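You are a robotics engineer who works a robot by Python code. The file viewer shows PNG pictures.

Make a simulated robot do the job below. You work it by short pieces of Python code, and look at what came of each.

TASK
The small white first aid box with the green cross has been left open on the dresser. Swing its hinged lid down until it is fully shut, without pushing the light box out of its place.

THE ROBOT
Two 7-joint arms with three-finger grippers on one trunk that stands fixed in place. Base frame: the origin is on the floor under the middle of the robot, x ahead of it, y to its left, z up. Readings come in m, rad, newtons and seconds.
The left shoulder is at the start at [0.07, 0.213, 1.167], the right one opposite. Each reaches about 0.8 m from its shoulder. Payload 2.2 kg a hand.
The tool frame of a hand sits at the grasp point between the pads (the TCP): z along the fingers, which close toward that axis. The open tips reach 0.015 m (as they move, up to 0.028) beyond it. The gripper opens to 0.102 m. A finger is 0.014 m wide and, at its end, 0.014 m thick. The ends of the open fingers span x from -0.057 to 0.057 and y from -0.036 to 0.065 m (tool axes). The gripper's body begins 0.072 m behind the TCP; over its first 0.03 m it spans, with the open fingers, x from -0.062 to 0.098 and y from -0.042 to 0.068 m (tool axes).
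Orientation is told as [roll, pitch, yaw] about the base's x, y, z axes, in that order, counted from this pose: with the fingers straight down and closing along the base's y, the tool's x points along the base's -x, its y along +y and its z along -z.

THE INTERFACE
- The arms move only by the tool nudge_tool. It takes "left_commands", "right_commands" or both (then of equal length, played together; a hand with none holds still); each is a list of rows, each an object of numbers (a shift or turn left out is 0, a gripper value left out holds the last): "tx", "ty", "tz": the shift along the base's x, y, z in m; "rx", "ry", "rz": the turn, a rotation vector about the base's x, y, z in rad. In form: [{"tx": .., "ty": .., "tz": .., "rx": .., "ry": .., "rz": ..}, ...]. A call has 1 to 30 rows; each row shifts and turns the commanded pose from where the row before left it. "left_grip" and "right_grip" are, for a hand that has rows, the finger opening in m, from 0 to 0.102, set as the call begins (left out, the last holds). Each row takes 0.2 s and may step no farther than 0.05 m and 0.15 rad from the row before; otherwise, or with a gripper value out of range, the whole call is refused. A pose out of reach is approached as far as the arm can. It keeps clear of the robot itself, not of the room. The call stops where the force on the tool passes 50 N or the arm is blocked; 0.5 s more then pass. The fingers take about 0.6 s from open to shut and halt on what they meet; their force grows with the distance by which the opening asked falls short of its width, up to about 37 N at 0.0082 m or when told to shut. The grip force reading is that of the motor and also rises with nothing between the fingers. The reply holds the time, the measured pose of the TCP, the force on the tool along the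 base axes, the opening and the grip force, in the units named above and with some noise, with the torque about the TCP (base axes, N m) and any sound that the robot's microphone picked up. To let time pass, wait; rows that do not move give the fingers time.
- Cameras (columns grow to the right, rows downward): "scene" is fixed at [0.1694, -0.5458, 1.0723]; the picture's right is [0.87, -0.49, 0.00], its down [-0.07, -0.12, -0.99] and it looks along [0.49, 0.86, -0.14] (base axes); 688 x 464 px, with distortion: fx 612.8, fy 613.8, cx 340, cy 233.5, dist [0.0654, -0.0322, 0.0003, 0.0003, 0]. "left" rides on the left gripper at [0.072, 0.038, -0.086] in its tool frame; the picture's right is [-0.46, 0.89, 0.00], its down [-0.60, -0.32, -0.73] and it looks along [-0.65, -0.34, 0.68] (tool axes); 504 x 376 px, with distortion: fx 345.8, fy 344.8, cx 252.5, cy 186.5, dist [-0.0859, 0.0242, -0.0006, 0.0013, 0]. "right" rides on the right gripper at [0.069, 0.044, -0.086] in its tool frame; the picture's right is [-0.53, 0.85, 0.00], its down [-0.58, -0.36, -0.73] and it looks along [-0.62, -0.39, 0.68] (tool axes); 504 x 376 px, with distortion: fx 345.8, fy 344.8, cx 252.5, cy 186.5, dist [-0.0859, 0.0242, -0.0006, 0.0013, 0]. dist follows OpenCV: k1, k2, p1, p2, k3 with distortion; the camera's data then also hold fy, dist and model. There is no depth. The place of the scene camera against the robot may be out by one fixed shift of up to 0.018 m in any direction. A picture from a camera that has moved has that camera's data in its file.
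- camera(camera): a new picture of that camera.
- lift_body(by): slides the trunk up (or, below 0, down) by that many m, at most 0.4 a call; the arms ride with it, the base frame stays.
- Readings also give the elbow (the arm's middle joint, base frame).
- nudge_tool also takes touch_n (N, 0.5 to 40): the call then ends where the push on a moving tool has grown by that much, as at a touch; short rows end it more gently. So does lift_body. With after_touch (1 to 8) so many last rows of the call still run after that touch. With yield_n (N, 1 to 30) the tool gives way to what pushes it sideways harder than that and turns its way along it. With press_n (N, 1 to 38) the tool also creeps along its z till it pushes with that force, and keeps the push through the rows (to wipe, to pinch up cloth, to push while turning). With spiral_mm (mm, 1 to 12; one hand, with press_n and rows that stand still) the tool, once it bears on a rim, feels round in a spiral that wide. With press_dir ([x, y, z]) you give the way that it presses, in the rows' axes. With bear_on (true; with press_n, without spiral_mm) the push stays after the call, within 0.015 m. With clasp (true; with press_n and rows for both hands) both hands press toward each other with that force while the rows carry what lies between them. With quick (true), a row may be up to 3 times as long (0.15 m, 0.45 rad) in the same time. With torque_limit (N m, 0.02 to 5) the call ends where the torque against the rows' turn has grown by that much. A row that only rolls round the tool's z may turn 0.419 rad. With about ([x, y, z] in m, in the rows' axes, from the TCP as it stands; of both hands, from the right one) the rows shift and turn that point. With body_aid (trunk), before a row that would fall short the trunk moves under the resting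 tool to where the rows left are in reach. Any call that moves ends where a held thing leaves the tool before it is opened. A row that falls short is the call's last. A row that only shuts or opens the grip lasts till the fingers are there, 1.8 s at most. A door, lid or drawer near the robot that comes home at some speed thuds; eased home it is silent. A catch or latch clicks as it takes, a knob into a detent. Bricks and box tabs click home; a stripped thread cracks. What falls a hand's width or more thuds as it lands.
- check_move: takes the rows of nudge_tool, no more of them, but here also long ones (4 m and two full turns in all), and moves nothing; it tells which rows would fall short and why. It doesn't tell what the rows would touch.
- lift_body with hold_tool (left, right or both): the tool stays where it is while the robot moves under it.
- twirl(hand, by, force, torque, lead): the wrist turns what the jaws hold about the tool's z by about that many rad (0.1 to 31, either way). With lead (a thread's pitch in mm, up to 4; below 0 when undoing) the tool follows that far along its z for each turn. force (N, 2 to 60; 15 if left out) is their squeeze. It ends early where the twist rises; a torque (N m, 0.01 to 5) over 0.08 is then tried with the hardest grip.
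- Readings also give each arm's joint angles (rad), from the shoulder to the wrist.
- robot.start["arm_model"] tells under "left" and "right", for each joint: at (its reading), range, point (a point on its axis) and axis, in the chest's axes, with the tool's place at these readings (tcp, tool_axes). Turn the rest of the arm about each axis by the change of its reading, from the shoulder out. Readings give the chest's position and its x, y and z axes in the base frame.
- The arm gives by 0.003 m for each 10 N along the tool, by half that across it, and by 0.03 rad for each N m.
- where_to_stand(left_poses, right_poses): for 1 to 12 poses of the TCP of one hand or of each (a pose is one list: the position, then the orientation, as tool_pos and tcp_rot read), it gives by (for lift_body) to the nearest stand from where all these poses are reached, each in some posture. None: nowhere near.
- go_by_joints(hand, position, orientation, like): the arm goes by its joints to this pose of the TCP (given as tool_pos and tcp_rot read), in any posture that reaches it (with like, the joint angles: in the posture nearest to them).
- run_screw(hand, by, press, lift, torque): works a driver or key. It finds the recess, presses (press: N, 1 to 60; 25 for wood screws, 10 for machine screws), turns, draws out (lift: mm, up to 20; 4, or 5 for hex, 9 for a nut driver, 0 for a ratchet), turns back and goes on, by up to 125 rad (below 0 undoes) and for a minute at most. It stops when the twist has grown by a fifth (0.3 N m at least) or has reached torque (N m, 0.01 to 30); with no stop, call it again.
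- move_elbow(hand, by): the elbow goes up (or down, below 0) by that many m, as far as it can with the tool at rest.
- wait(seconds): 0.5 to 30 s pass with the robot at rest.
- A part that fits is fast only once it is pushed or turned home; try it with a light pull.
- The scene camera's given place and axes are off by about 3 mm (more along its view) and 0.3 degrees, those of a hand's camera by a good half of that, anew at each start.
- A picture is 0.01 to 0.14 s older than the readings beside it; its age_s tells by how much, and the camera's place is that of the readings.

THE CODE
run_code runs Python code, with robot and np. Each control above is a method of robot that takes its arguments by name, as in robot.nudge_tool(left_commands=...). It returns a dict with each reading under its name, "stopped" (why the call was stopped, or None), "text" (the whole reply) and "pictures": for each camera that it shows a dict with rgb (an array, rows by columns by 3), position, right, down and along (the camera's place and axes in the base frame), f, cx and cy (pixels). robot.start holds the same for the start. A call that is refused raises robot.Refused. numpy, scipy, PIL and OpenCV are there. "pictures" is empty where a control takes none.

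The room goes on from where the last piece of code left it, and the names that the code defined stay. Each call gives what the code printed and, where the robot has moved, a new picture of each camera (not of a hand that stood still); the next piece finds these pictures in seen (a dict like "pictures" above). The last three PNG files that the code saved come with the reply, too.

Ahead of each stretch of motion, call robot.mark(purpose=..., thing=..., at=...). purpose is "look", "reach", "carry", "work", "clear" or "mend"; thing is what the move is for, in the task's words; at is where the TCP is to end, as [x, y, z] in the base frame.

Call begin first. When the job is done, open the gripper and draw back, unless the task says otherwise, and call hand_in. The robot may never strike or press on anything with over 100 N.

Request:
begin()

```text
The code runs in /workdir/runs/start0.
time: 0.0
left_tool_pos: [0.396, 0.2054, 1.087]
left_tcp_rot: [-0.001, -0.001, 0.001]
left_wrist_force: [-0.7, 0.2, 0.6]
left_torque: [0.01, -0.01, -0.01]
left_grip_width: 0.1
left_grip_force: 0.1
left_joint angles: [1.824, 0.935, -1.403, 2.04, 1.883, -1.827, 1.159]
left_elbow: [0.2625, 0.4372, 1.2195]
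right_tool_pos: [0.5396, -0.1908, 1.0309]
right_tcp_rot: [-0.001, 0.001, 0.0]
right_wrist_force: [0.0, -0.6, 0.3]
right_torque: [0.0, -0.01, 0.02]
right_grip_width: 0.0998
right_grip_force: 0.0
right_joint angles: [1.55, 0.611, -1.274, 1.428, -1.632, 1.85, -2.337]
right_elbow: [0.332, -0.3643, 1.1681]
trunk travel left (down, up): [-0.704, 0.236]
chest position: [-0.0004, -0.0001, 1.1664]
chest axes: [[1.0, 0.0004, 0.0], [-0.0004, 1.0, 0.0], [0.0, 0.0, 1.0]]
at 0 s; pictures: scene, right, left
```

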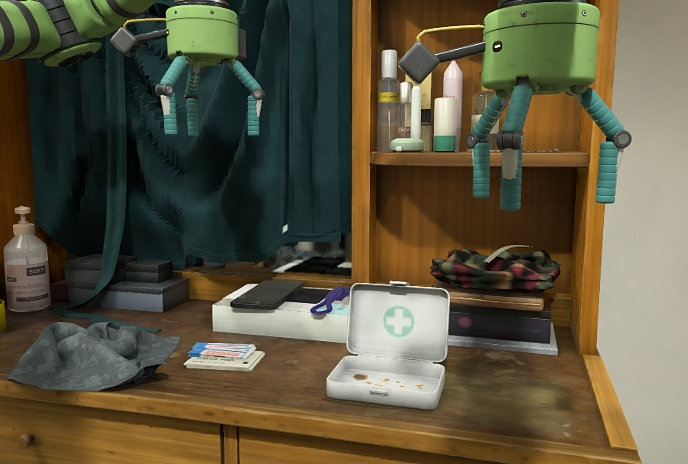

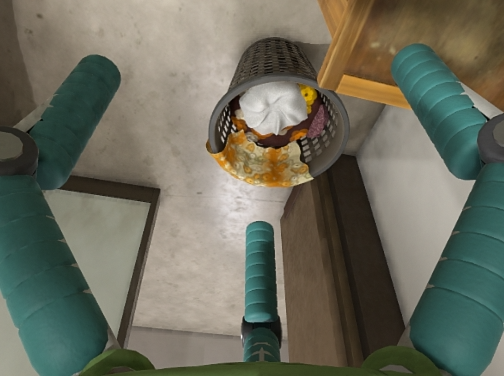

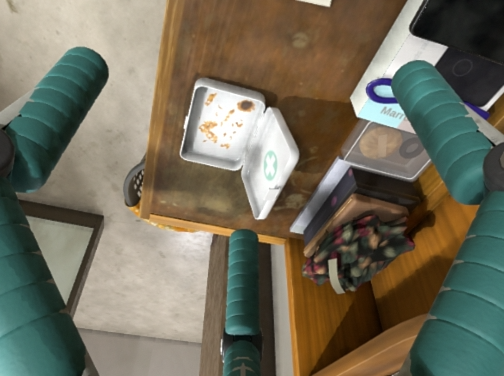

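```python
import cv2
from PIL import Image
S=robot.start
print(S.keys())
for k,p in S['pictures'].items():
    print(k,{a:b for a,b in p.items() if a!='rgb'})
print(S['arm_model'])
def crop(p,box,sc,name):
    im=Image.fromarray(p['rgb']).crop(box)
    im=im.resize((im.width*sc,im.height*sc),Image.BICUBIC); im.save(name)
crop(S['pictures']['scene'],(310,265,470,425),6,'a.png')
crop(S['pictures']['left'],(165,65,325,235),6,'b.png')
```

```text
dict_keys(['stopped', 'text', 'time', 'left_tool_pos', 'left_tcp_rot', 'left_wrist_force', 'left_torque', 'left_grip_width', 'left_grip_force', 'left_joint angles', 'left_elbow', 'right_tool_pos', 'right_tcp_rot', 'right_wrist_force', 'right_torque', 'right_grip_width', 'right_grip_force', 'right_joint angles', 'right_elbow', 'trunk travel left (down, up)', 'chest position', 'chest axes', 'pictures', 'arm_model'])
scene {'position': array([ 0.1694, -0.5458,  1.0723]), 'right': array([ 0.8716, -0.4902,  0.    ]), 'down': array([-0.0694, -0.1233, -0.9899]), 'along': array([ 0.4853,  0.8628, -0.1415]), 'f': 612.8, 'cx': 340.0, 'cy': 233.5, 'fy': 613.8, 'dist': array([ 0.0654, -0.0322,  0.0003,  0.0003,  0.    ]), 'model': 'radial', 'age_s': 0.126}
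right {'position': array([ 0.4707, -0.146 ,  1.1166]), 'right': array([ 0.5339,  0.8455, -0.0012]), 'down': array([ 0.5764, -0.3629,  0.7322]), 'along': array([ 0.6187, -0.3917, -0.6811]), 'f': 345.8, 'cx': 252.5, 'cy': 186.5, 'fy': 344.8, 'dist': array([-0.0859,  0.0242, -0.0006,  0.0013,  0.    ]), 'model': 'radial', 'age_s': 0.037}
left {'position': array([0.3233, 0.2439, 1.1732]), 'right': array([ 0.4631,  0.8863, -0.0022]), 'down': array([ 0.6052, -0.3145,  0.7313]), 'along': array([ 0.6475, -0.34  , -0.682 ]), 'f': 345.8, 'cx': 252.5, 'cy': 186.5, 'fy': 344.8, 'dist': array([-0.0859,  0.0242, -0.0006,  0.0013,  0.    ]), 'model': 'radial', 'age_s': 0.032}
{'left': {'at': [1.82457, 0.93567, -1.40272, 2.04099, 1.88304, -1.82719, 1.15942], 'range': [[-1.15192, 2.96706], [-0.40143, 2.56563], [-2.56563, 2.56563], [0.03491, 2.51327], [-2.86234, 2.86234], [-2.00713, 2.00713], [-3.00197, 3.00197]], 'point': [[0.07, 0.1462, 0.0], [0.07, 0.2133, 0.0], [0.122, 0.2861, 0.0135], [0.2641, 0.4392, 0.0553], [0.3228, 0.3733, 0.0865], [0.3961, 0.2055, 0.1347], [0.396, 0.2055, 0.0797]], 'axis': [[0.0, -1.0, 0.0], [-0.2511, 0.0, 0.968], [-0.5743, -0.8049, -0.149], [0.3779, -0.0993, -0.9205], [-0.3872, 0.8862, -0.2545], [-0.9164, -0.4002, 0.0007], [0.0002, 0.0012, 1.0]], 'slides': [False, False, False, False, False, False, False], 'tcp': [0.396, 0.2053, -0.0788], 'tool_axes': [[-1.0, -0.0003, 0.0002], [-0.0003, 1.0, -0.0012], [-0.0002, -0.0012, -1.0]]}, 'right': {'at': [1.55003, 0.61139, -1.27392, 1.42681, -1.63153, 1.85022, -2.33752], 'range': [[-1.15192, 2.96706], [-0.40143, 2.56563], [-2.56563, 2.56563], [0.03491, 2.51327], [-2.86234, 2.86234], [-2.00713, 2.00713], [-3.00197, 3.00197]], 'point': [[0.07, -0.1462, 0.0], [0.07, -0.2133, 0.0], [0.1441, -0.2652, -0.0015], [0.3329, -0.3639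, 0.0029], [0.4132, -0.3218, 0.0259], [0.5394, -0.1907, 0.078], [0.5395, -0.1907, 0.023]], 'axis': [[0.0, -1.0, 0.0], [-0.0208, 0.0, -0.9998], [0.8186, -0.5741, -0.017], [-0.148, -0.2395, 0.9596], [0.6666, 0.6925, 0.2756], [-0.7202, 0.6937, -0.0012], [0.0008, -0.0009, -1.0]], 'slides': [False, False, False, False, False, False, False], 'tcp': [0.5396, -0.1909, -0.1355], 'tool_axes': [[-1.0, 0.0, -0.0008], [0.0, 1.0, -0.0009], [0.0008, -0.0009, -1.0]]}}
at 0 s; pictures: a.png, b.png
```

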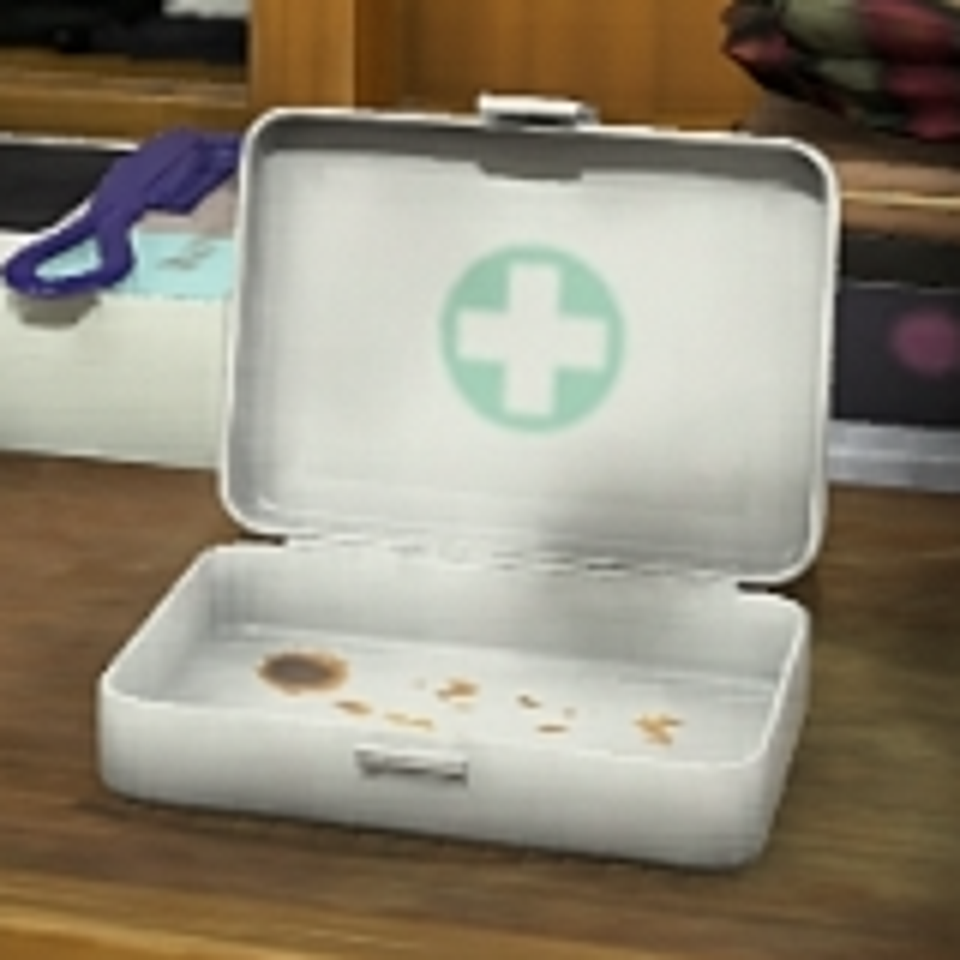

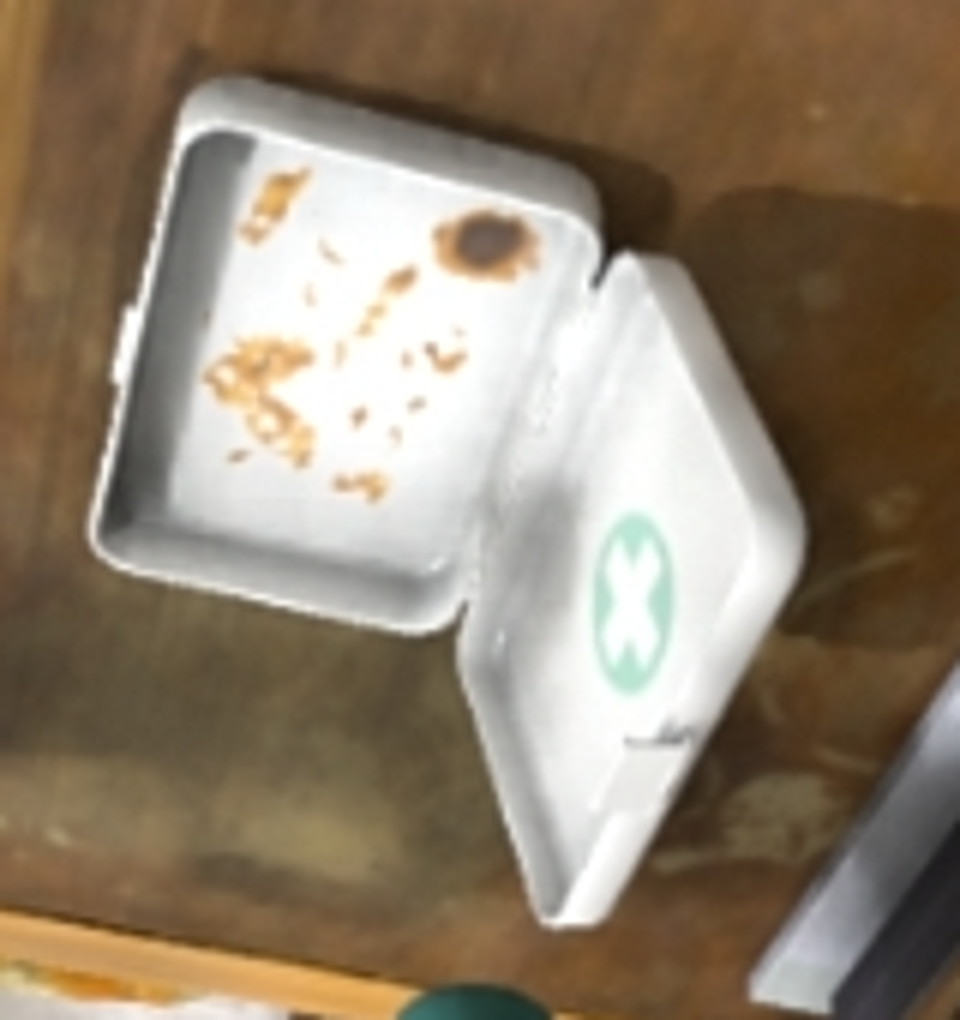

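```python
def K(p): return np.array([[p['f'],0,p['cx']],[0,p['fy'],p['cy']],[0,0,1.]])
def Rm(p): return np.array([p['right'],p['down'],p['along']])
def ray(p,uv):
    n=cv2.undistortPoints(np.array([[uv]],float),K(p),np.array(p['dist']))[0,0]
    d=Rm(p).T@np.array([n[0],n[1],1]); return np.array(p['position']),d/np.linalg.norm(d)
def proj(p,X):
    X=np.atleast_2d(X); c=(Rm(p)@(X-p['position']).T).T
    return cv2.projectPoints(c,np.zeros(3),np.zeros(3),K(p),np.array(p['dist']))[0][:,0]
def tri(obs):
    A=np.zeros((3,3));b=np.zeros(3);rs=[ray(p,uv) for p,uv in obs]
    for o,d in rs:
        M=np.eye(3)-np.outer(d,d);A+=M;b+=M@o
    X=np.linalg.solve(A,b)
    return X,[np.round((X-o)-((X-o)@d)*d,4) for o,d in rs]
def onz(p,uv,z):
    o,d=ray(p,uv); return o+d*(z-o[2])/d[2]
sc=S['pictures']['scene'];lf=S['pictures']['left'];rt=S['pictures']['right']
a=lambda u,v:(310+(u+.5)/6-.5,265+(v+.5)/6-.5)
b=lambda u,v:(165+(u+.5)/6-.5,65+(v+.5)/6-.5)
for n,u,v in [('cross',(533,338),(633,603)),('stain',(302,670),(487,243)),('latch',(412,757),(124,345)),('st2',(657,727),(365,484)),('st3',(457,688),(445,355)),('lidlatchL',(482,100),(627,742)),('lidlatchR',(580,106),(597,806))]:
    X,e=tri([(sc,a(*u)),(lf,b(*v))]);print(n,X.round(4),e)
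crop(sc,(344,230,688,464),3,'a.png')
crop(lf,(100,0,504,376),3,'b.png')
crop(rt,(252,0,504,188),4,'c.png')
```

```text
cross [0.6249 0.1132 0.8358] [array([-0.0042,  0.0014, -0.0042]), array([ 0.0042, -0.0014,  0.0042])]
stain [0.5616 0.109  0.7729] [array([-0.0049,  0.0015, -0.0033]), array([ 0.0049, -0.0015,  0.0033])]
latch [0.5376 0.0272 0.7881] [array([-0.0043,  0.0013, -0.003 ]), array([ 0.0043, -0.0013,  0.003 ])]
st2 [0.6109 0.0469 0.7722] [array([-0.0043,  0.0014, -0.0037]), array([ 0.0043, -0.0014,  0.0037])]
st3 [0.5855 0.0846 0.7723] [array([-0.0049,  0.0015, -0.0037]), array([ 0.0049, -0.0015,  0.0037])]
lidlatchL [0.6124 0.1157 0.8904] [array([-0.004 ,  0.0015, -0.0046]), array([ 0.004 , -0.0015,  0.0046])]
lidlatchR [0.6283 0.101  0.8899] [array([-0.004 ,  0.0015, -0.0049]), array([ 0.004 , -0.0015,  0.0049])]
at 0 s; pictures: a.png, b.png, c.png
```

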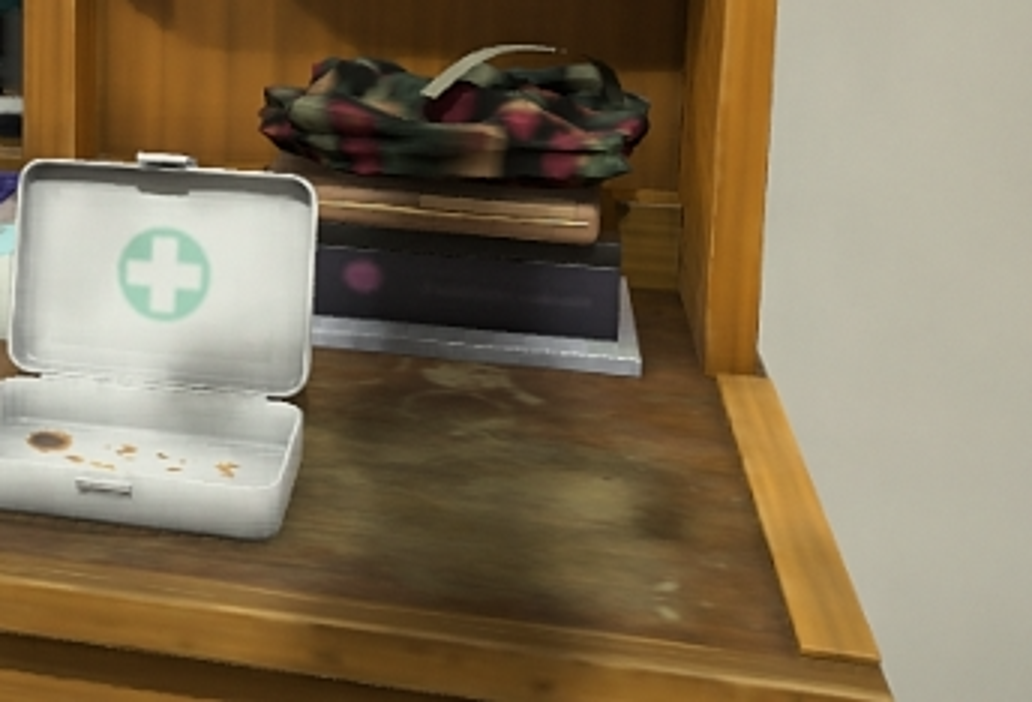

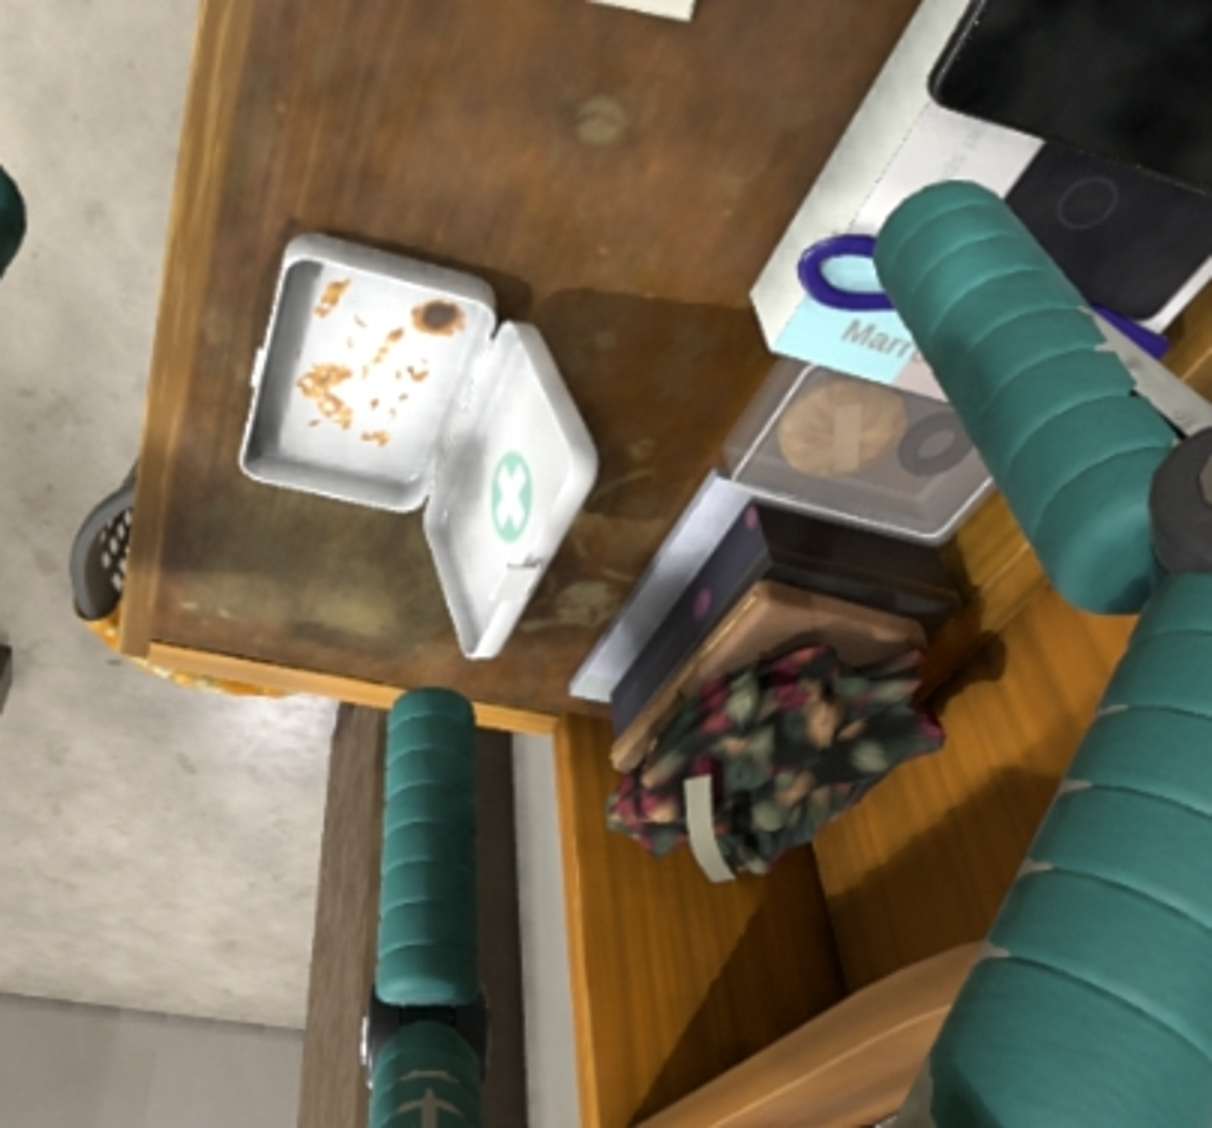

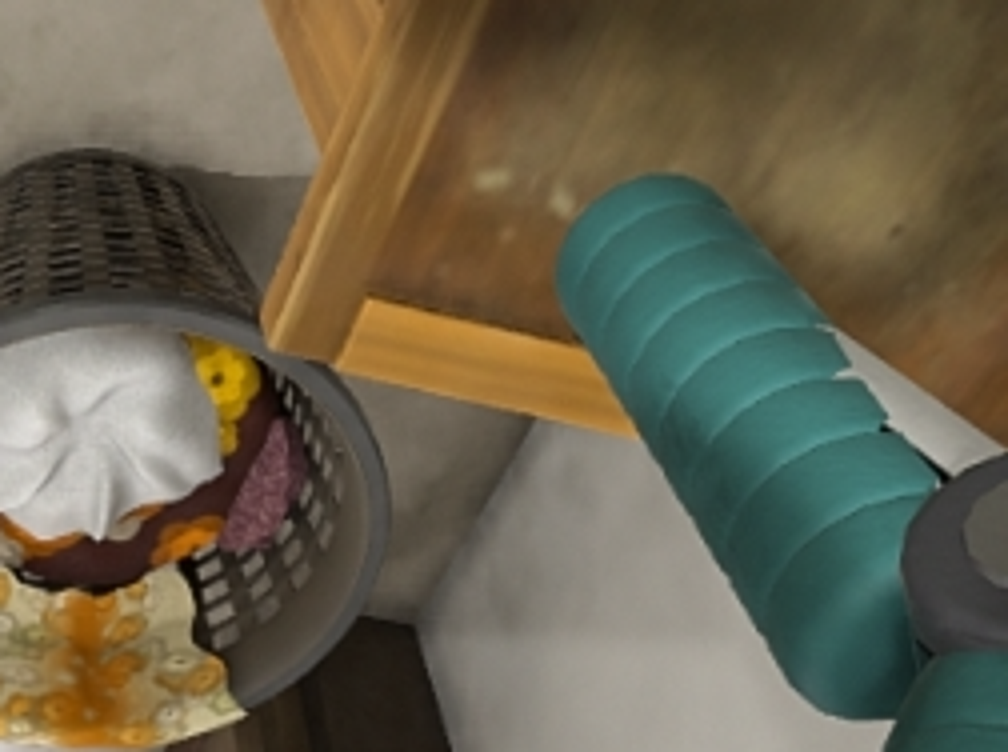

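```python
from scipy.optimize import least_squares
cc=lambda x0,y0,s:(lambda u,v:(x0+(u+.5)/s-.5,y0+(v+.5)/s-.5))
a2=cc(344,230,3);b2=cc(100,0,3);c2=cc(252,0,4)
print(tri([(lf,b2(152,642)),(rt,c2(367,298))]))
print(tri([(lf,b2(192,606)),(rt,c2(490,180))]))
print(tri([(lf,b2(120,651)),(rt,c2(270,346))]))
obs=[[('s',a(*u)),('l',b(*v))] for u,v in [((533,338),(633,603)),((302,670),(487,243)),((412,757),(124,345)),((657,727),(365,484)),((457,688),(445,355)),((482,100),(627,742)),((580,106),(597,806))]]
obs+=[[('s',a2(802,652)),('l',b2(152,642)),('r',c2(367,298))],[('s',a2(878,659)),('r',c2(335,367))],[('s',a2(665,614)),('l',b2(192,606)),('r',c2(490,180))],[('s',a2(668,587)),('r',c2(562,200))],[('s',a2(718,376)),('l',b2(558,716))],[('s',a2(362,275)),('l',b2(703,602))]]
def res(x):
    s2=dict(sc);s2['position']=sc['position']+x
    cams={'s':s2,'l':lf,'r':rt};r=[]
    for o in obs:
        ob=[(cams[c],uv) for c,uv in o];X,_=tri(ob)
        for p,uv in ob:r+=list(proj(p,X)[0]-uv)
    return np.array(r)
f=least_squares(res,np.zeros(3),x_scale=.01,diff_step=None);print(f.x,np.abs(f.fun).max(),f.fun.round(1))
shift=f.x
s2=dict(sc);s2['position']=sc['position']+shift
for o in obs:print(tri([({'s':s2,'l':lf,'r':rt}[c],uv) for c,uv in o])[0].round(4))
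crop(sc,(380,0,660,230),4,'a.png')
crop(sc,(100,0,290,150),5,'b.png')
print(proj(s2,S['left_tool_pos']),proj(s2,S['right_tool_pos']))
```

```text
(array([ 0.6846737 , -0.16364143,  0.76972136]), [array([0.0003, 0.0001, 0.0002]), array([-0.0003, -0.0001, -0.0002])])
(array([ 0.6723451 , -0.12298299,  0.76494895]), [array([0.0002, 0.    , 0.0001]), array([-0.0002, -0.    , -0.0001])])
(array([ 0.68704177, -0.19347169,  0.76493863]), [array([0.0005, 0.0001, 0.0003]), array([-0.0005, -0.0001, -0.0003])])
[-0.00969697  0.000385   -0.00675626] 1.4490939411700765 [-0.2  0.2  0.   0.3 -0.2  0.1  0.   0.2  0.3 -0.2 -0.  -0.2 -0.   0.
  0.   0.1 -0.3  0.3  0.1  0.4 -0.3  0.4  0.1  0.6 -0.4  0.5  0.1  0.8
  0.3 -1.4  0.5 -0.5 -1.2 -0.   0.1 -0.  -0.  -0.   1.3 -1.   0.1 -0.4
 -0.2 -0.9  0.1 -0.  -0.  -0.1 -0.4  0.6  0.   0.5 -0.5  0.7  0.1  0.8]
[0.6208 0.1146 0.8321]
[0.5578 0.1099 0.7684]
[0.5336 0.028  0.7837]
[0.607 0.048 0.768]
[0.5816 0.0856 0.768 ]
[0.608  0.1174 0.8871]
[0.6239 0.1028 0.8866]
[ 0.6863 -0.1649  0.7665]
[ 0.7036 -0.1801  0.7653]
[ 0.6719 -0.1227  0.7642]
[ 0.689  -0.1079  0.7631]
[0.881  0.0287 0.7672]
[0.7754 0.161  0.7971]
[[208.63226887 127.79900187]] [[535.9552595  188.85582071]]
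at 0 s; pictures: a.png, b.png
```

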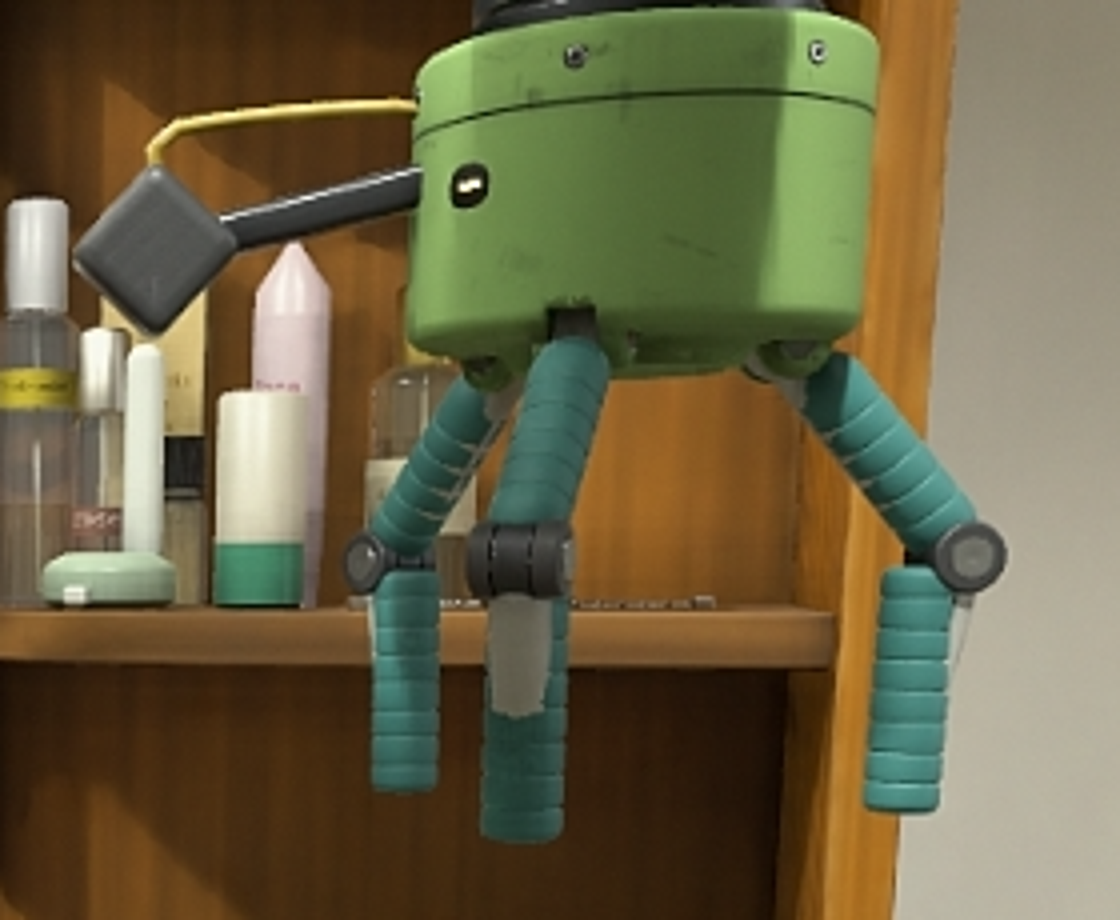

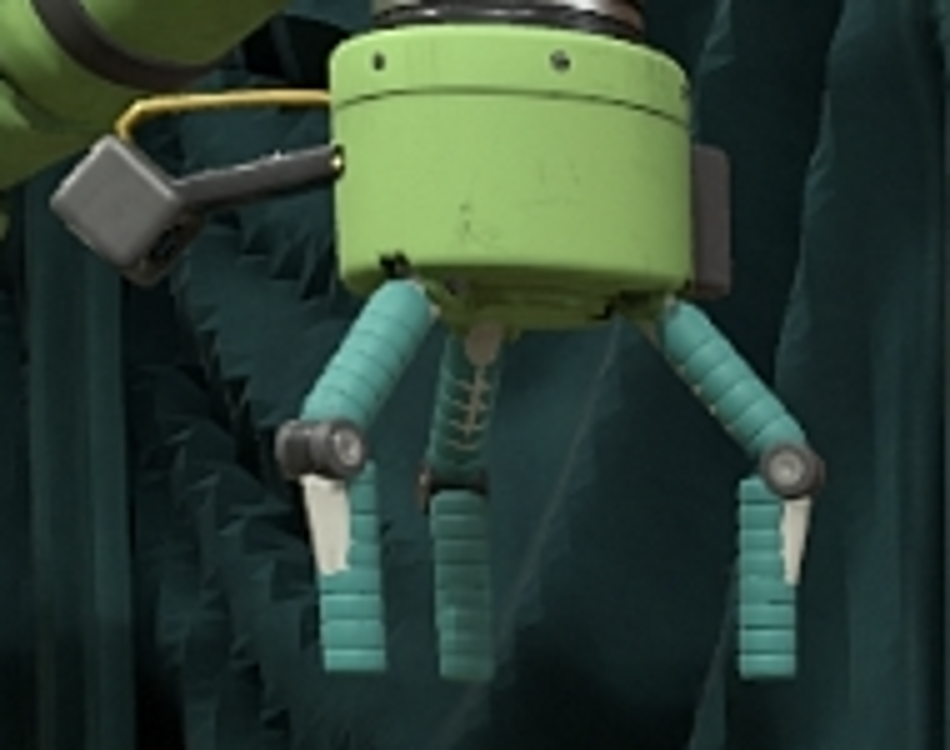

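```python
def rrect(W,D,r,n=40):
    P=[]
    for (sx,sy,a0) in [(1,1,0),(-1,1,90),(-1,-1,180),(1,-1,270)]:
        for t in np.radians(np.linspace(a0,a0+90,8)):P.append([sx*(W/2-r)+r*np.cos(t),sy*(D/2-r)+r*np.sin(t)])
    P.append(P[0]);return np.array(P)
# box frame: u along the hinge, v toward the back
def model(x,th=None,dz=0,lid=False):
    cx,cy,yaw,W,D,r,zr,th0,hv=x
    if th is None:th=th0
    u=np.array([np.cos(yaw),np.sin(yaw),0]);v=np.array([-np.sin(yaw),np.cos(yaw),0]);z=np.array([0,0,1.])
    P=rrect(W,D,r);C=np.array([cx,cy,zr])
    if not lid:return C+P[:,:1]*u+P[:,1:]*v+dz*z
    H=C+v*(D/2+hv);e=-v*np.cos(th)+z*np.sin(th);n=v*np.sin(th)+z*np.cos(th)
    return H+P[:,:1]*u+(D/2+hv-P[:,1:])*e+dz*n
def dpoly(Q,pt):
    A=Q[:-1];B=Q[1:];d=B-A;t=np.clip(((pt-A)*d).sum(1)/((d*d).sum(1)+1e-12),0,1)
    return np.linalg.norm(A+t[:,None]*d-pt,axis=1).min()
sb=[a(*p) for p in [(103,680),(115,698),(160,704),(250,716),(660,757),(730,762),(765,745),(785,690),(805,625),(800,605),(770,595),(250,545),(215,548),(195,565),(150,620),(115,662)]]
sl=[a(*p) for p in [(225,490),(229,380),(235,280),(243,160),(255,122),(285,112),(400,117),(650,131),(780,143),(820,158),(833,190),(830,300),(826,430),(820,545),(800,575),(765,581),(270,533),(240,520)]]
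lb=[b(*p) for p in [(178,150),(195,130),(230,124),(595,235),(598,265),(465,605),(440,628),(400,630),(250,598),(120,568),(95,540),(100,490),(150,260),(168,190)]]
ll=[b(*p) for p in [(630,255),(660,320),(720,440),(757,520),(545,920),(510,830),(462,680),(462,630),(575,900)]]
def rs(x):
    r=[]
    for p,pts,lid in [(s2,sb,0),(s2,sl,1),(lf,lb,0),(lf,ll,1)]:
        Q=proj(p,model(x,lid=lid));r+=[dpoly(Q,np.array(q)) for q in pts]
    return r
f=least_squares(rs,[.57,.065,-.75,.13,.09,.01,.79,1.8,.001],x_scale=[.01,.01,.1,.01,.01,.01,.01,.1,.01]);bx=f.x
print(bx.round(4),np.degrees(bx[[2,7]]),np.abs(f.fun).max())
def overlay(p,box,s,curves,name):
    im=np.array(Image.fromarray(p['rgb']).crop(box).resize(((box[2]-box[0])*s,(box[3]-box[1])*s),Image.BICUBIC))
    for X,col in curves:
        Q=(proj(p,X)-box[:2]+.5)*s-.5
        cv2.polylines(im,[Q.round().astype(np.int32)],False,col,1,cv2.LINE_AA)
    Image.fromarray(im).save(name)
cv=[(model(bx),(255,0,0)),(model(bx,dz=.765-bx[6]),(255,255,0)),(model(bx,lid=1),(0,0,255)),(model(bx,lid=1,dz=.013),(0,255,255))]
overlay(s2,(310,265,470,425),6,cv,'a.png');overlay(lf,(165,65,325,235),6,cv,'b.png')
U=np.array([np.cos(bx[2]),np.sin(bx[2]),0]);V=np.array([-U[1],U[0],0]);Z=np.array([0,0,1.])
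H=np.array([bx[0],bx[1],bx[6]])+V*(bx[4]/2+bx[8]);print(H,U,V)
loc=lambda X:np.array([(X-H)@U,(X-H)@V,X[2]]).round(3)
for n,uv,z in [('whitebox corner',(752,293),.765),('book fl',(715,470),.775),('book fr',(570,692),.765),('post',(558,716),.765),('edge',(152,642),.765),('edge2',(200,20),.765)]:print(n,loc(onz(lf,b2(*uv),z)))
print('cross',loc(np.array([0.6208,0.1146,0.8321])),'latch',loc(np.array([0.608,0.1174,0.8871])),loc(np.array([0.5336,0.028,0.7837])))
X,e=tri([(s2,a2(430,93)),(lf,b2(697,778))]);print('strap',loc(X),e)
for uv in [(375,153),(587,153)]:
    o,d=ray(s2,uv)
    for vv in (.12,.14,.16):print('shelf',loc(o+d*(vv-(o-H)@V)/(d@V)))
for uv in [b2(640,1125),b2(975,943)]:
    o,d=ray(lf,uv)
    for vv in (.1,.12,.14,.16):print('shelfL',loc(o+d*(vv-(o-H)@V)/(d@V)))
print(loc(np.array(S['left_tool_pos'])),loc(np.array(S['right_tool_pos'])),loc(np.array(S['left_elbow'])))
```

```text
[ 0.5685  0.0626 -0.7891  0.1327  0.0944  0.0107  0.7879  1.8448  0.0019] [-45.21420937 105.69864428] 0.7701557012671135
[0.60334006 0.09722086 0.78794238] [ 0.70445821 -0.70974546  0.        ] [0.70974546 0.70445821 0.        ]
whitebox corner [-0.095  0.109  0.765]
book fl [-0.     0.138  0.775]
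book fr [0.217 0.147 0.765]
post [0.245 0.149 0.765]
edge [ 0.248 -0.127  0.765]
edge2 [-0.139 -0.147  0.765]
cross [-0.     0.025  0.832] latch [-0.011  0.018  0.887] [ 0.    -0.098  0.784]
strap [0.107 0.163 0.894] [array([-0.0008,  0.0004, -0.0015]), array([ 0.0008, -0.0004,  0.0015])]
shelf [-0.055  0.12   1.055]
shelf [-0.06   0.14   1.055]
shelf [-0.064  0.16   1.054]
shelf [0.232 0.12  1.055]
shelf [0.234 0.14  1.055]
shelf [0.236 0.16  1.054]
shelfL [0.086 0.1   1.068]
shelfL [0.126 0.12  1.058]
shelfL [0.166 0.14  1.047]
shelfL [0.206 0.16  1.036]
shelfL [-0.105  0.1    1.073]
shelfL [-0.085  0.12   1.063]
shelfL [-0.065  0.14   1.052]
shelfL [-0.045  0.16   1.042]
[-0.223 -0.071  1.087] [ 0.16  -0.248  1.031] [-0.481 -0.002  1.22 ]
at 0 s; pictures: a.png, b.png
```

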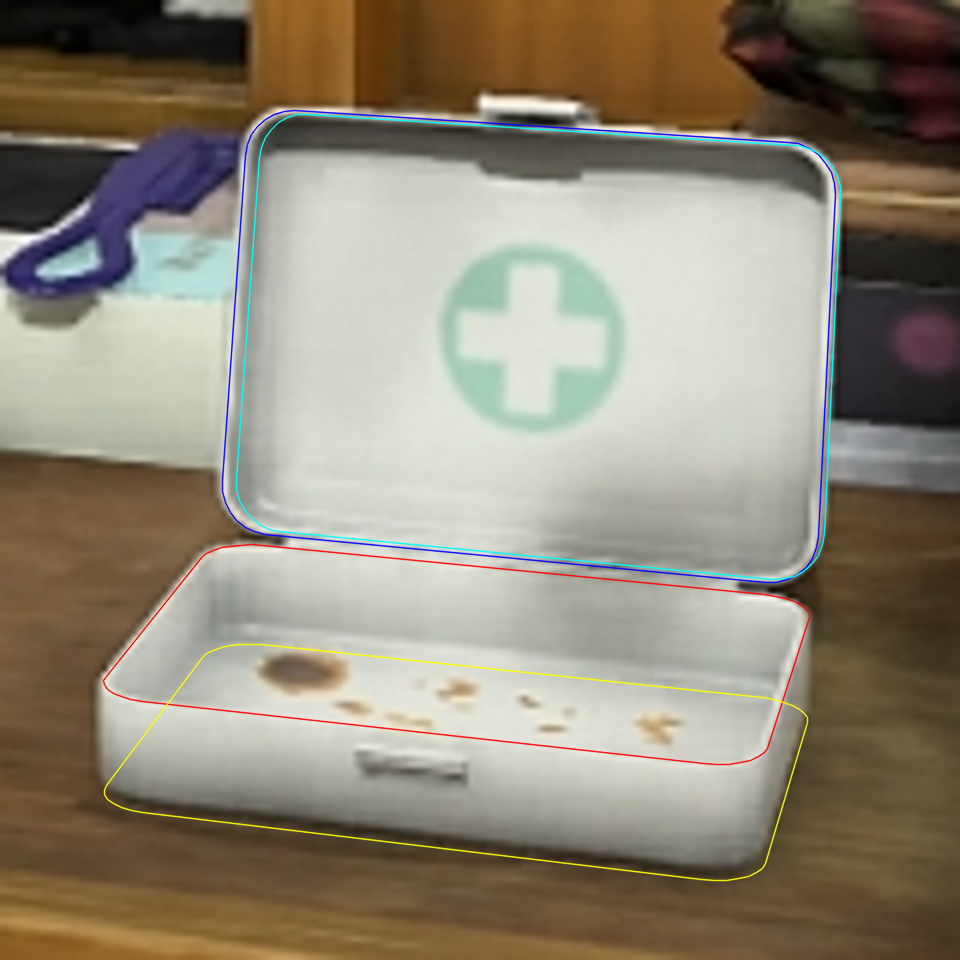

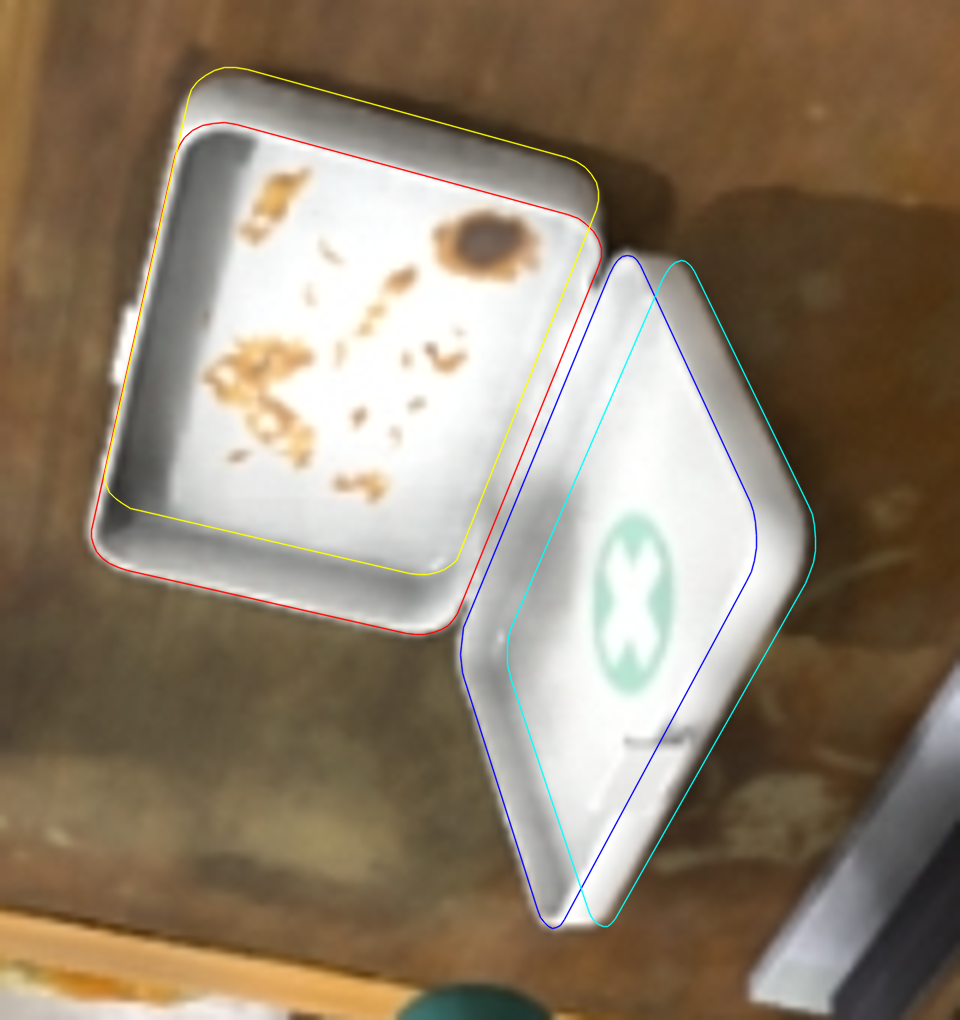

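```python
from scipy.spatial.transform import Rotation as Ro
R0=np.diag([-1.,1,-1])
def Rtool(rpy): return Ro.from_euler('xyz',rpy).as_matrix()@R0
W=lambda u,v,z:np.array([H[0],H[1],0])+U*u+V*v+Z*z
d=U*np.tan(np.radians(25))+V*np.tan(np.radians(6))-Z;d/=np.linalg.norm(d)
ax=np.cross(-Z,d);Rt=Ro.from_rotvec(ax/np.linalg.norm(ax)*np.arccos(-d[2]))*Ro.from_euler('z',-10,degrees=True)
Rg=Rt.as_matrix()@R0
tipb=W(0,.062,.862)       # finger ends behind the lid
pb=tipb-d*.026; pre=pb-d*.05
print(loc(pb),loc(pre),'wrist',loc(pb-d*.16),loc(pb-d*.2135),'cam',loc(pb+Rg@[.072,.038,-.086]))
def rows_from(P,Rs=None):
    out=[]
    for i in range(1,len(P)):
        t=P[i]-P[i-1];r=(Rs[i]*Rs[i-1].inv()).as_rotvec() if Rs is not None else np.zeros(3)
        out.append(dict(zip(['tx','ty','tz','rx','ry','rz'],map(float,[*t,*r]))))
    return out
p0=np.array(S['left_tool_pos']);r0=Ro.from_euler('xyz',S['left_tcp_rot'])
ss=(1-np.cos(np.linspace(0,np.pi,15)))/2
c1=pre-d*.09
P=[(1-s)**2*p0+2*s*(1-s)*c1+s*s*pre for s in ss]
rv=(Rt*r0.inv()).as_rotvec();Rs=[Ro.from_rotvec(rv*s)*r0 for s in ss]
rows1=rows_from(P,Rs);print([round(np.linalg.norm(P[i+1]-P[i]),3) for i in range(14)]);print([loc(p) for p in P])
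print(robot.check_move(left_commands=rows1)['text'])
for uv in [(70,312),(163,311),(213,331),(190,298)]:print(loc(onz(s2,uv,.765)))
```

```text
[-0.011  0.06   0.885] [-0.032  0.055  0.931] wrist [-0.078  0.044  1.03 ] [-0.101  0.039  1.078] cam [-0.12   0.043  0.928]
[np.float64(0.005), np.float64(0.015), np.float64(0.023), np.float64(0.029), np.float64(0.033), np.float64(0.034), np.float64(0.032), np.float64(0.029), np.float64(0.025), np.float64(0.021), np.float64(0.016), np.float64(0.011), np.float64(0.007), np.float64(0.002)]
[array([-0.223, -0.071,  1.087]), array([-0.219, -0.068,  1.085]), array([-0.208, -0.06 ,  1.08 ]), array([-0.191, -0.047,  1.071]), array([-0.169, -0.031,  1.058]), array([-0.145, -0.013,  1.044]), array([-0.121,  0.004,  1.028]), array([-0.099,  0.019,  1.01 ]), array([-0.079,  0.032,  0.993]), array([-0.063,  0.041,  0.976]), array([-0.05 ,  0.048,  0.961]), array([-0.042,  0.052,  0.948]), array([-0.036,  0.054,  0.939]), array([-0.033,  0.055,  0.933]), array([-0.032,  0.055,  0.931])]
every row is in reach
[-0.628  0.153  0.765]
[-0.469  0.201  0.765]
[-0.323  0.114  0.765]
[-0.471  0.301  0.765]
at 0 s; pictures: scene
```

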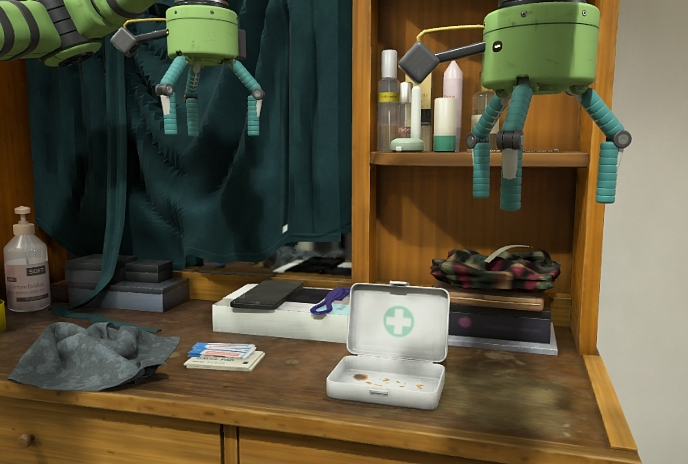

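```python
chk=rows_from([pre,pb,W(0,-.02,.88)-d*.026,W(0,-.065,.845)-d*.026,W(0,-.08,.795)-d*.026])
t=robot.check_move(left_commands=rows1+chk)['text'];print(t)
if t.startswith('every row is in reach'):
    robot.mark(purpose='reach',thing='lid of the first aid box',at=[float(x) for x in pre])
    r=robot.nudge_tool(left_commands=rows1,left_grip=0.0);print(r['text'])
```

```text
every row is in reach
time: 3.3
left_tool_pos: [0.6199, 0.1592, 0.9316]
left_tcp_rot: [-0.185, -0.409, -0.132]
left_wrist_force: [0.0, 0.0, -0.4]
left_torque: [-0.03, -0.01, 0.02]
left_grip_width: 0.0
left_grip_force: 37.2
left_joint angles: [1.419, 0.679, -1.473, 1.445, 1.36, -1.119, 0.613]
left_elbow: [0.3196, 0.379, 1.1326]
right_tool_pos: [0.5396, -0.1908, 1.0308]
right_tcp_rot: [-0.001, 0.001, 0.0]
right_wrist_force: [-0.5, -0.8, -0.1]
right_torque: [0.0, 0.02, 0.04]
right_grip_width: 0.0998
right_grip_force: 0.2
right_joint angles: [1.55, 0.611, -1.274, 1.426, -1.632, 1.85, -2.337]
right_elbow: [0.332, -0.3643, 1.1681]
left joints allow a turn about the tool's z of: [3.491, -2.443]
trunk travel left (down, up): [-0.704, 0.236]
chest position: [-0.0004, -0.0001, 1.1664]
chest axes: [[1.0, 0.0, 0.0], [0.0, 1.0, 0.0], [0.0, 0.0, 1.0]]
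at 3 s; pictures: scene, left
```

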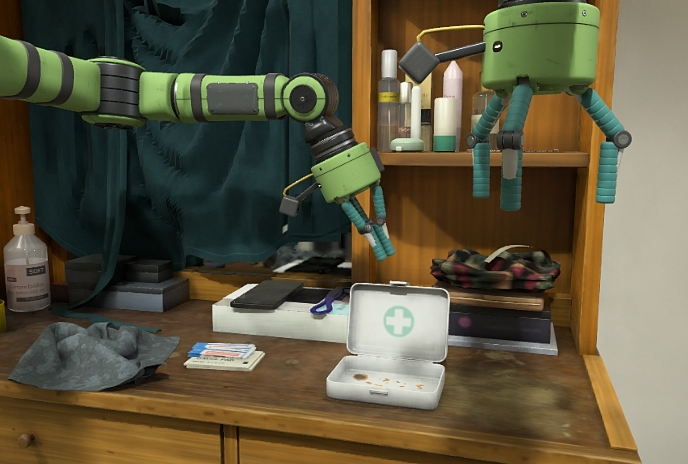

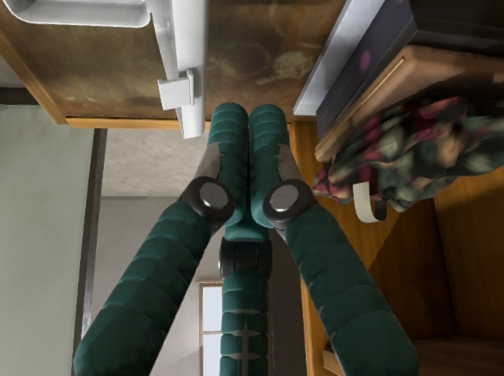

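```python
def fix(p):
    q=dict(p);q['position']=p['position']+shift;return q
s3=fix(seen['scene']);l3=seen['left']
def fingers(r,L=.027,rc=.0082,rad=.007):
    p=np.array(r['left_tool_pos']);R=Rtool(r['left_tcp_rot']);out=[]
    t=np.linspace(0,2*np.pi,30)
    for an in np.radians([90,210,330]):
        c=np.c_[rc*np.cos(an)+rad*np.cos(t),rc*np.sin(an)+rad*np.sin(t),np.full(30,L)]
        out.append((p+c@R.T,(255,0,255)))
    return out
overlay(s3,(330,190,460,320),7,cv+fingers(r),'a.png');overlay(l3,(100,0,330,230),4,cv+fingers(r),'b.png')
```

```text
at 3 s; pictures: a.png, b.png
```

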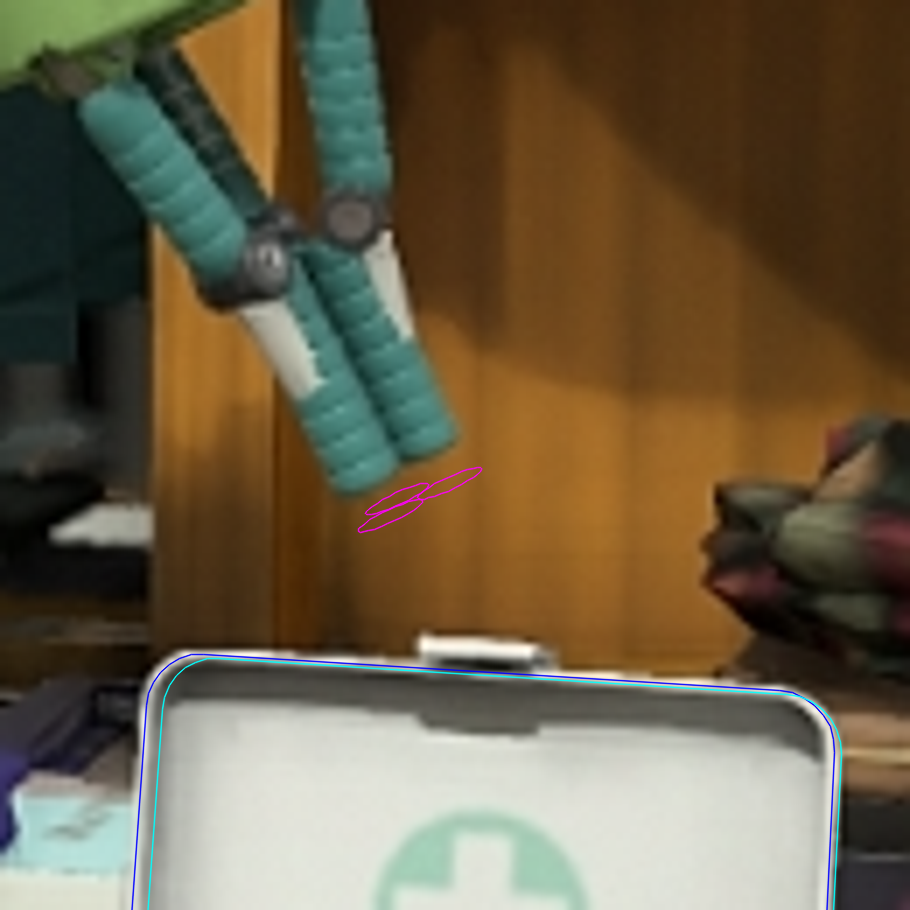

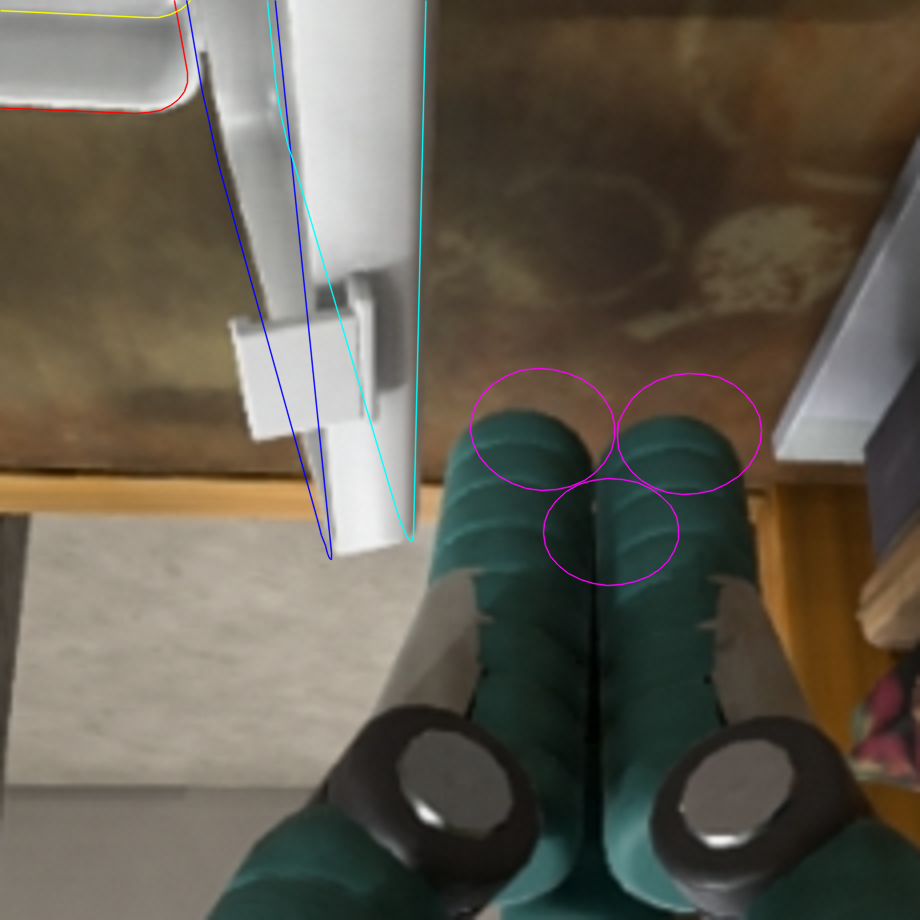

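```python
offA=Rg@np.array([.0071,-.0041,.0135])
def arc(deg,rr=.083,nn=.0205):
    th=np.radians(deg);e=-V*np.cos(th)+Z*np.sin(th);n=V*np.sin(th)+Z*np.cos(th)
    return H+rr*e+nn*n-offA
print(loc(pre+offA))
P=[pre]+[W(*q)-offA for q in [(-.025,.051,.909),(-.016,.054,.894),(-.008,.055,.879),(-.002,.055,.867),(0,.052,.862),(0,.047,.862)]]+[arc(t) for t in np.arange(105,69,-5)]
robot.mark(purpose='work',thing='lid of the first aid box',at=[float(x) for x in P[-1]])
r=robot.nudge_tool(left_commands=rows_from(P));print(r['text']);cur=P[-1];print(cur)
```

```text
[-0.029  0.049  0.916]
time: 6.6
left_tool_pos: [0.6002, 0.0956, 0.8895]
left_tcp_rot: [-0.183, -0.409, -0.132]
left_wrist_force: [-0.7, -0.2, -0.6]
left_torque: [0.0, 0.02, 0.0]
left_grip_width: 0.0
left_grip_force: 36.9
left_joint angles: [1.361, 0.565, -1.534, 1.494, 1.223, -1.068, 0.815]
left_elbow: [0.3363, 0.3492, 1.1108]
right_tool_pos: [0.5395, -0.1909, 1.0308]
right_tcp_rot: [0.0, 0.001, 0.0]
right_wrist_force: [0.0, 0.3, -1.2]
right_torque: [0.0, -0.01, -0.02]
right_grip_width: 0.0998
right_grip_force: 0.1
right_joint angles: [1.552, 0.611, -1.274, 1.426, -1.632, 1.85, -2.337]
right_elbow: [0.3321, -0.3655, 1.1662]
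left joints allow a turn about the tool's z of: [3.84, -2.269]
trunk travel left (down, up): [-0.704, 0.236]
chest position: [-0.0004, -0.0002, 1.166]
chest axes: [[1.0, 0.0, 0.0], [0.0, 1.0, 0.0001], [0.0, -0.0001, 1.0]]
[0.59924742 0.09698967 0.88727997]
at 7 s; pictures: scene, left
```

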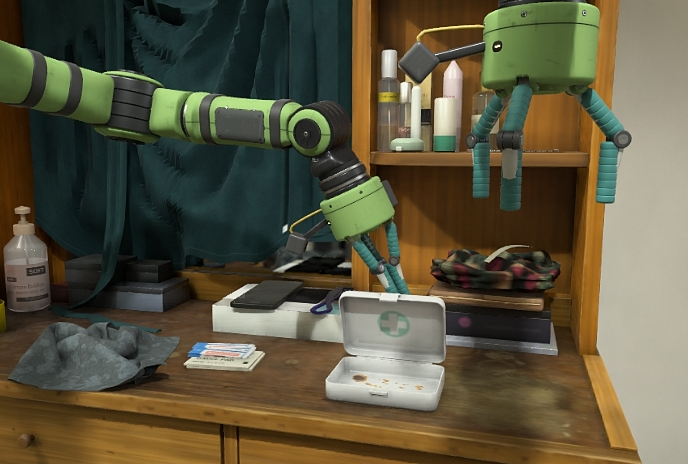

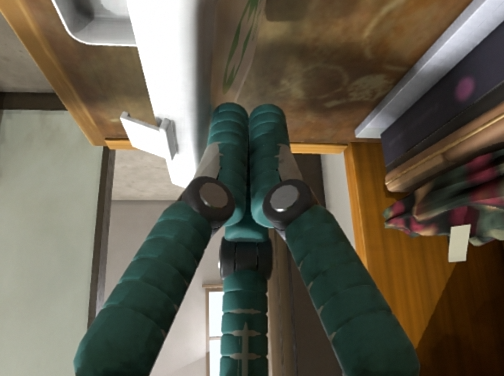

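```python
def show(deg,bx=bx):
    th=np.radians(deg)
    cv=[(model(bx),(255,0,0)),(model(bx,dz=.765-bx[6]),(255,255,0)),(model(bx,th,lid=1),(0,0,255)),(model(bx,th,lid=1,dz=.013),(0,255,255))]
    overlay(fix(seen['scene']),(310,265,470,425),6,cv+fingers(r,.02),'a.png');overlay(seen['left'],(20,0,340,230),3,cv+fingers(r,.02),'b.png')
show(70)
```

```text
at 7 s; pictures: a.png, b.png
```

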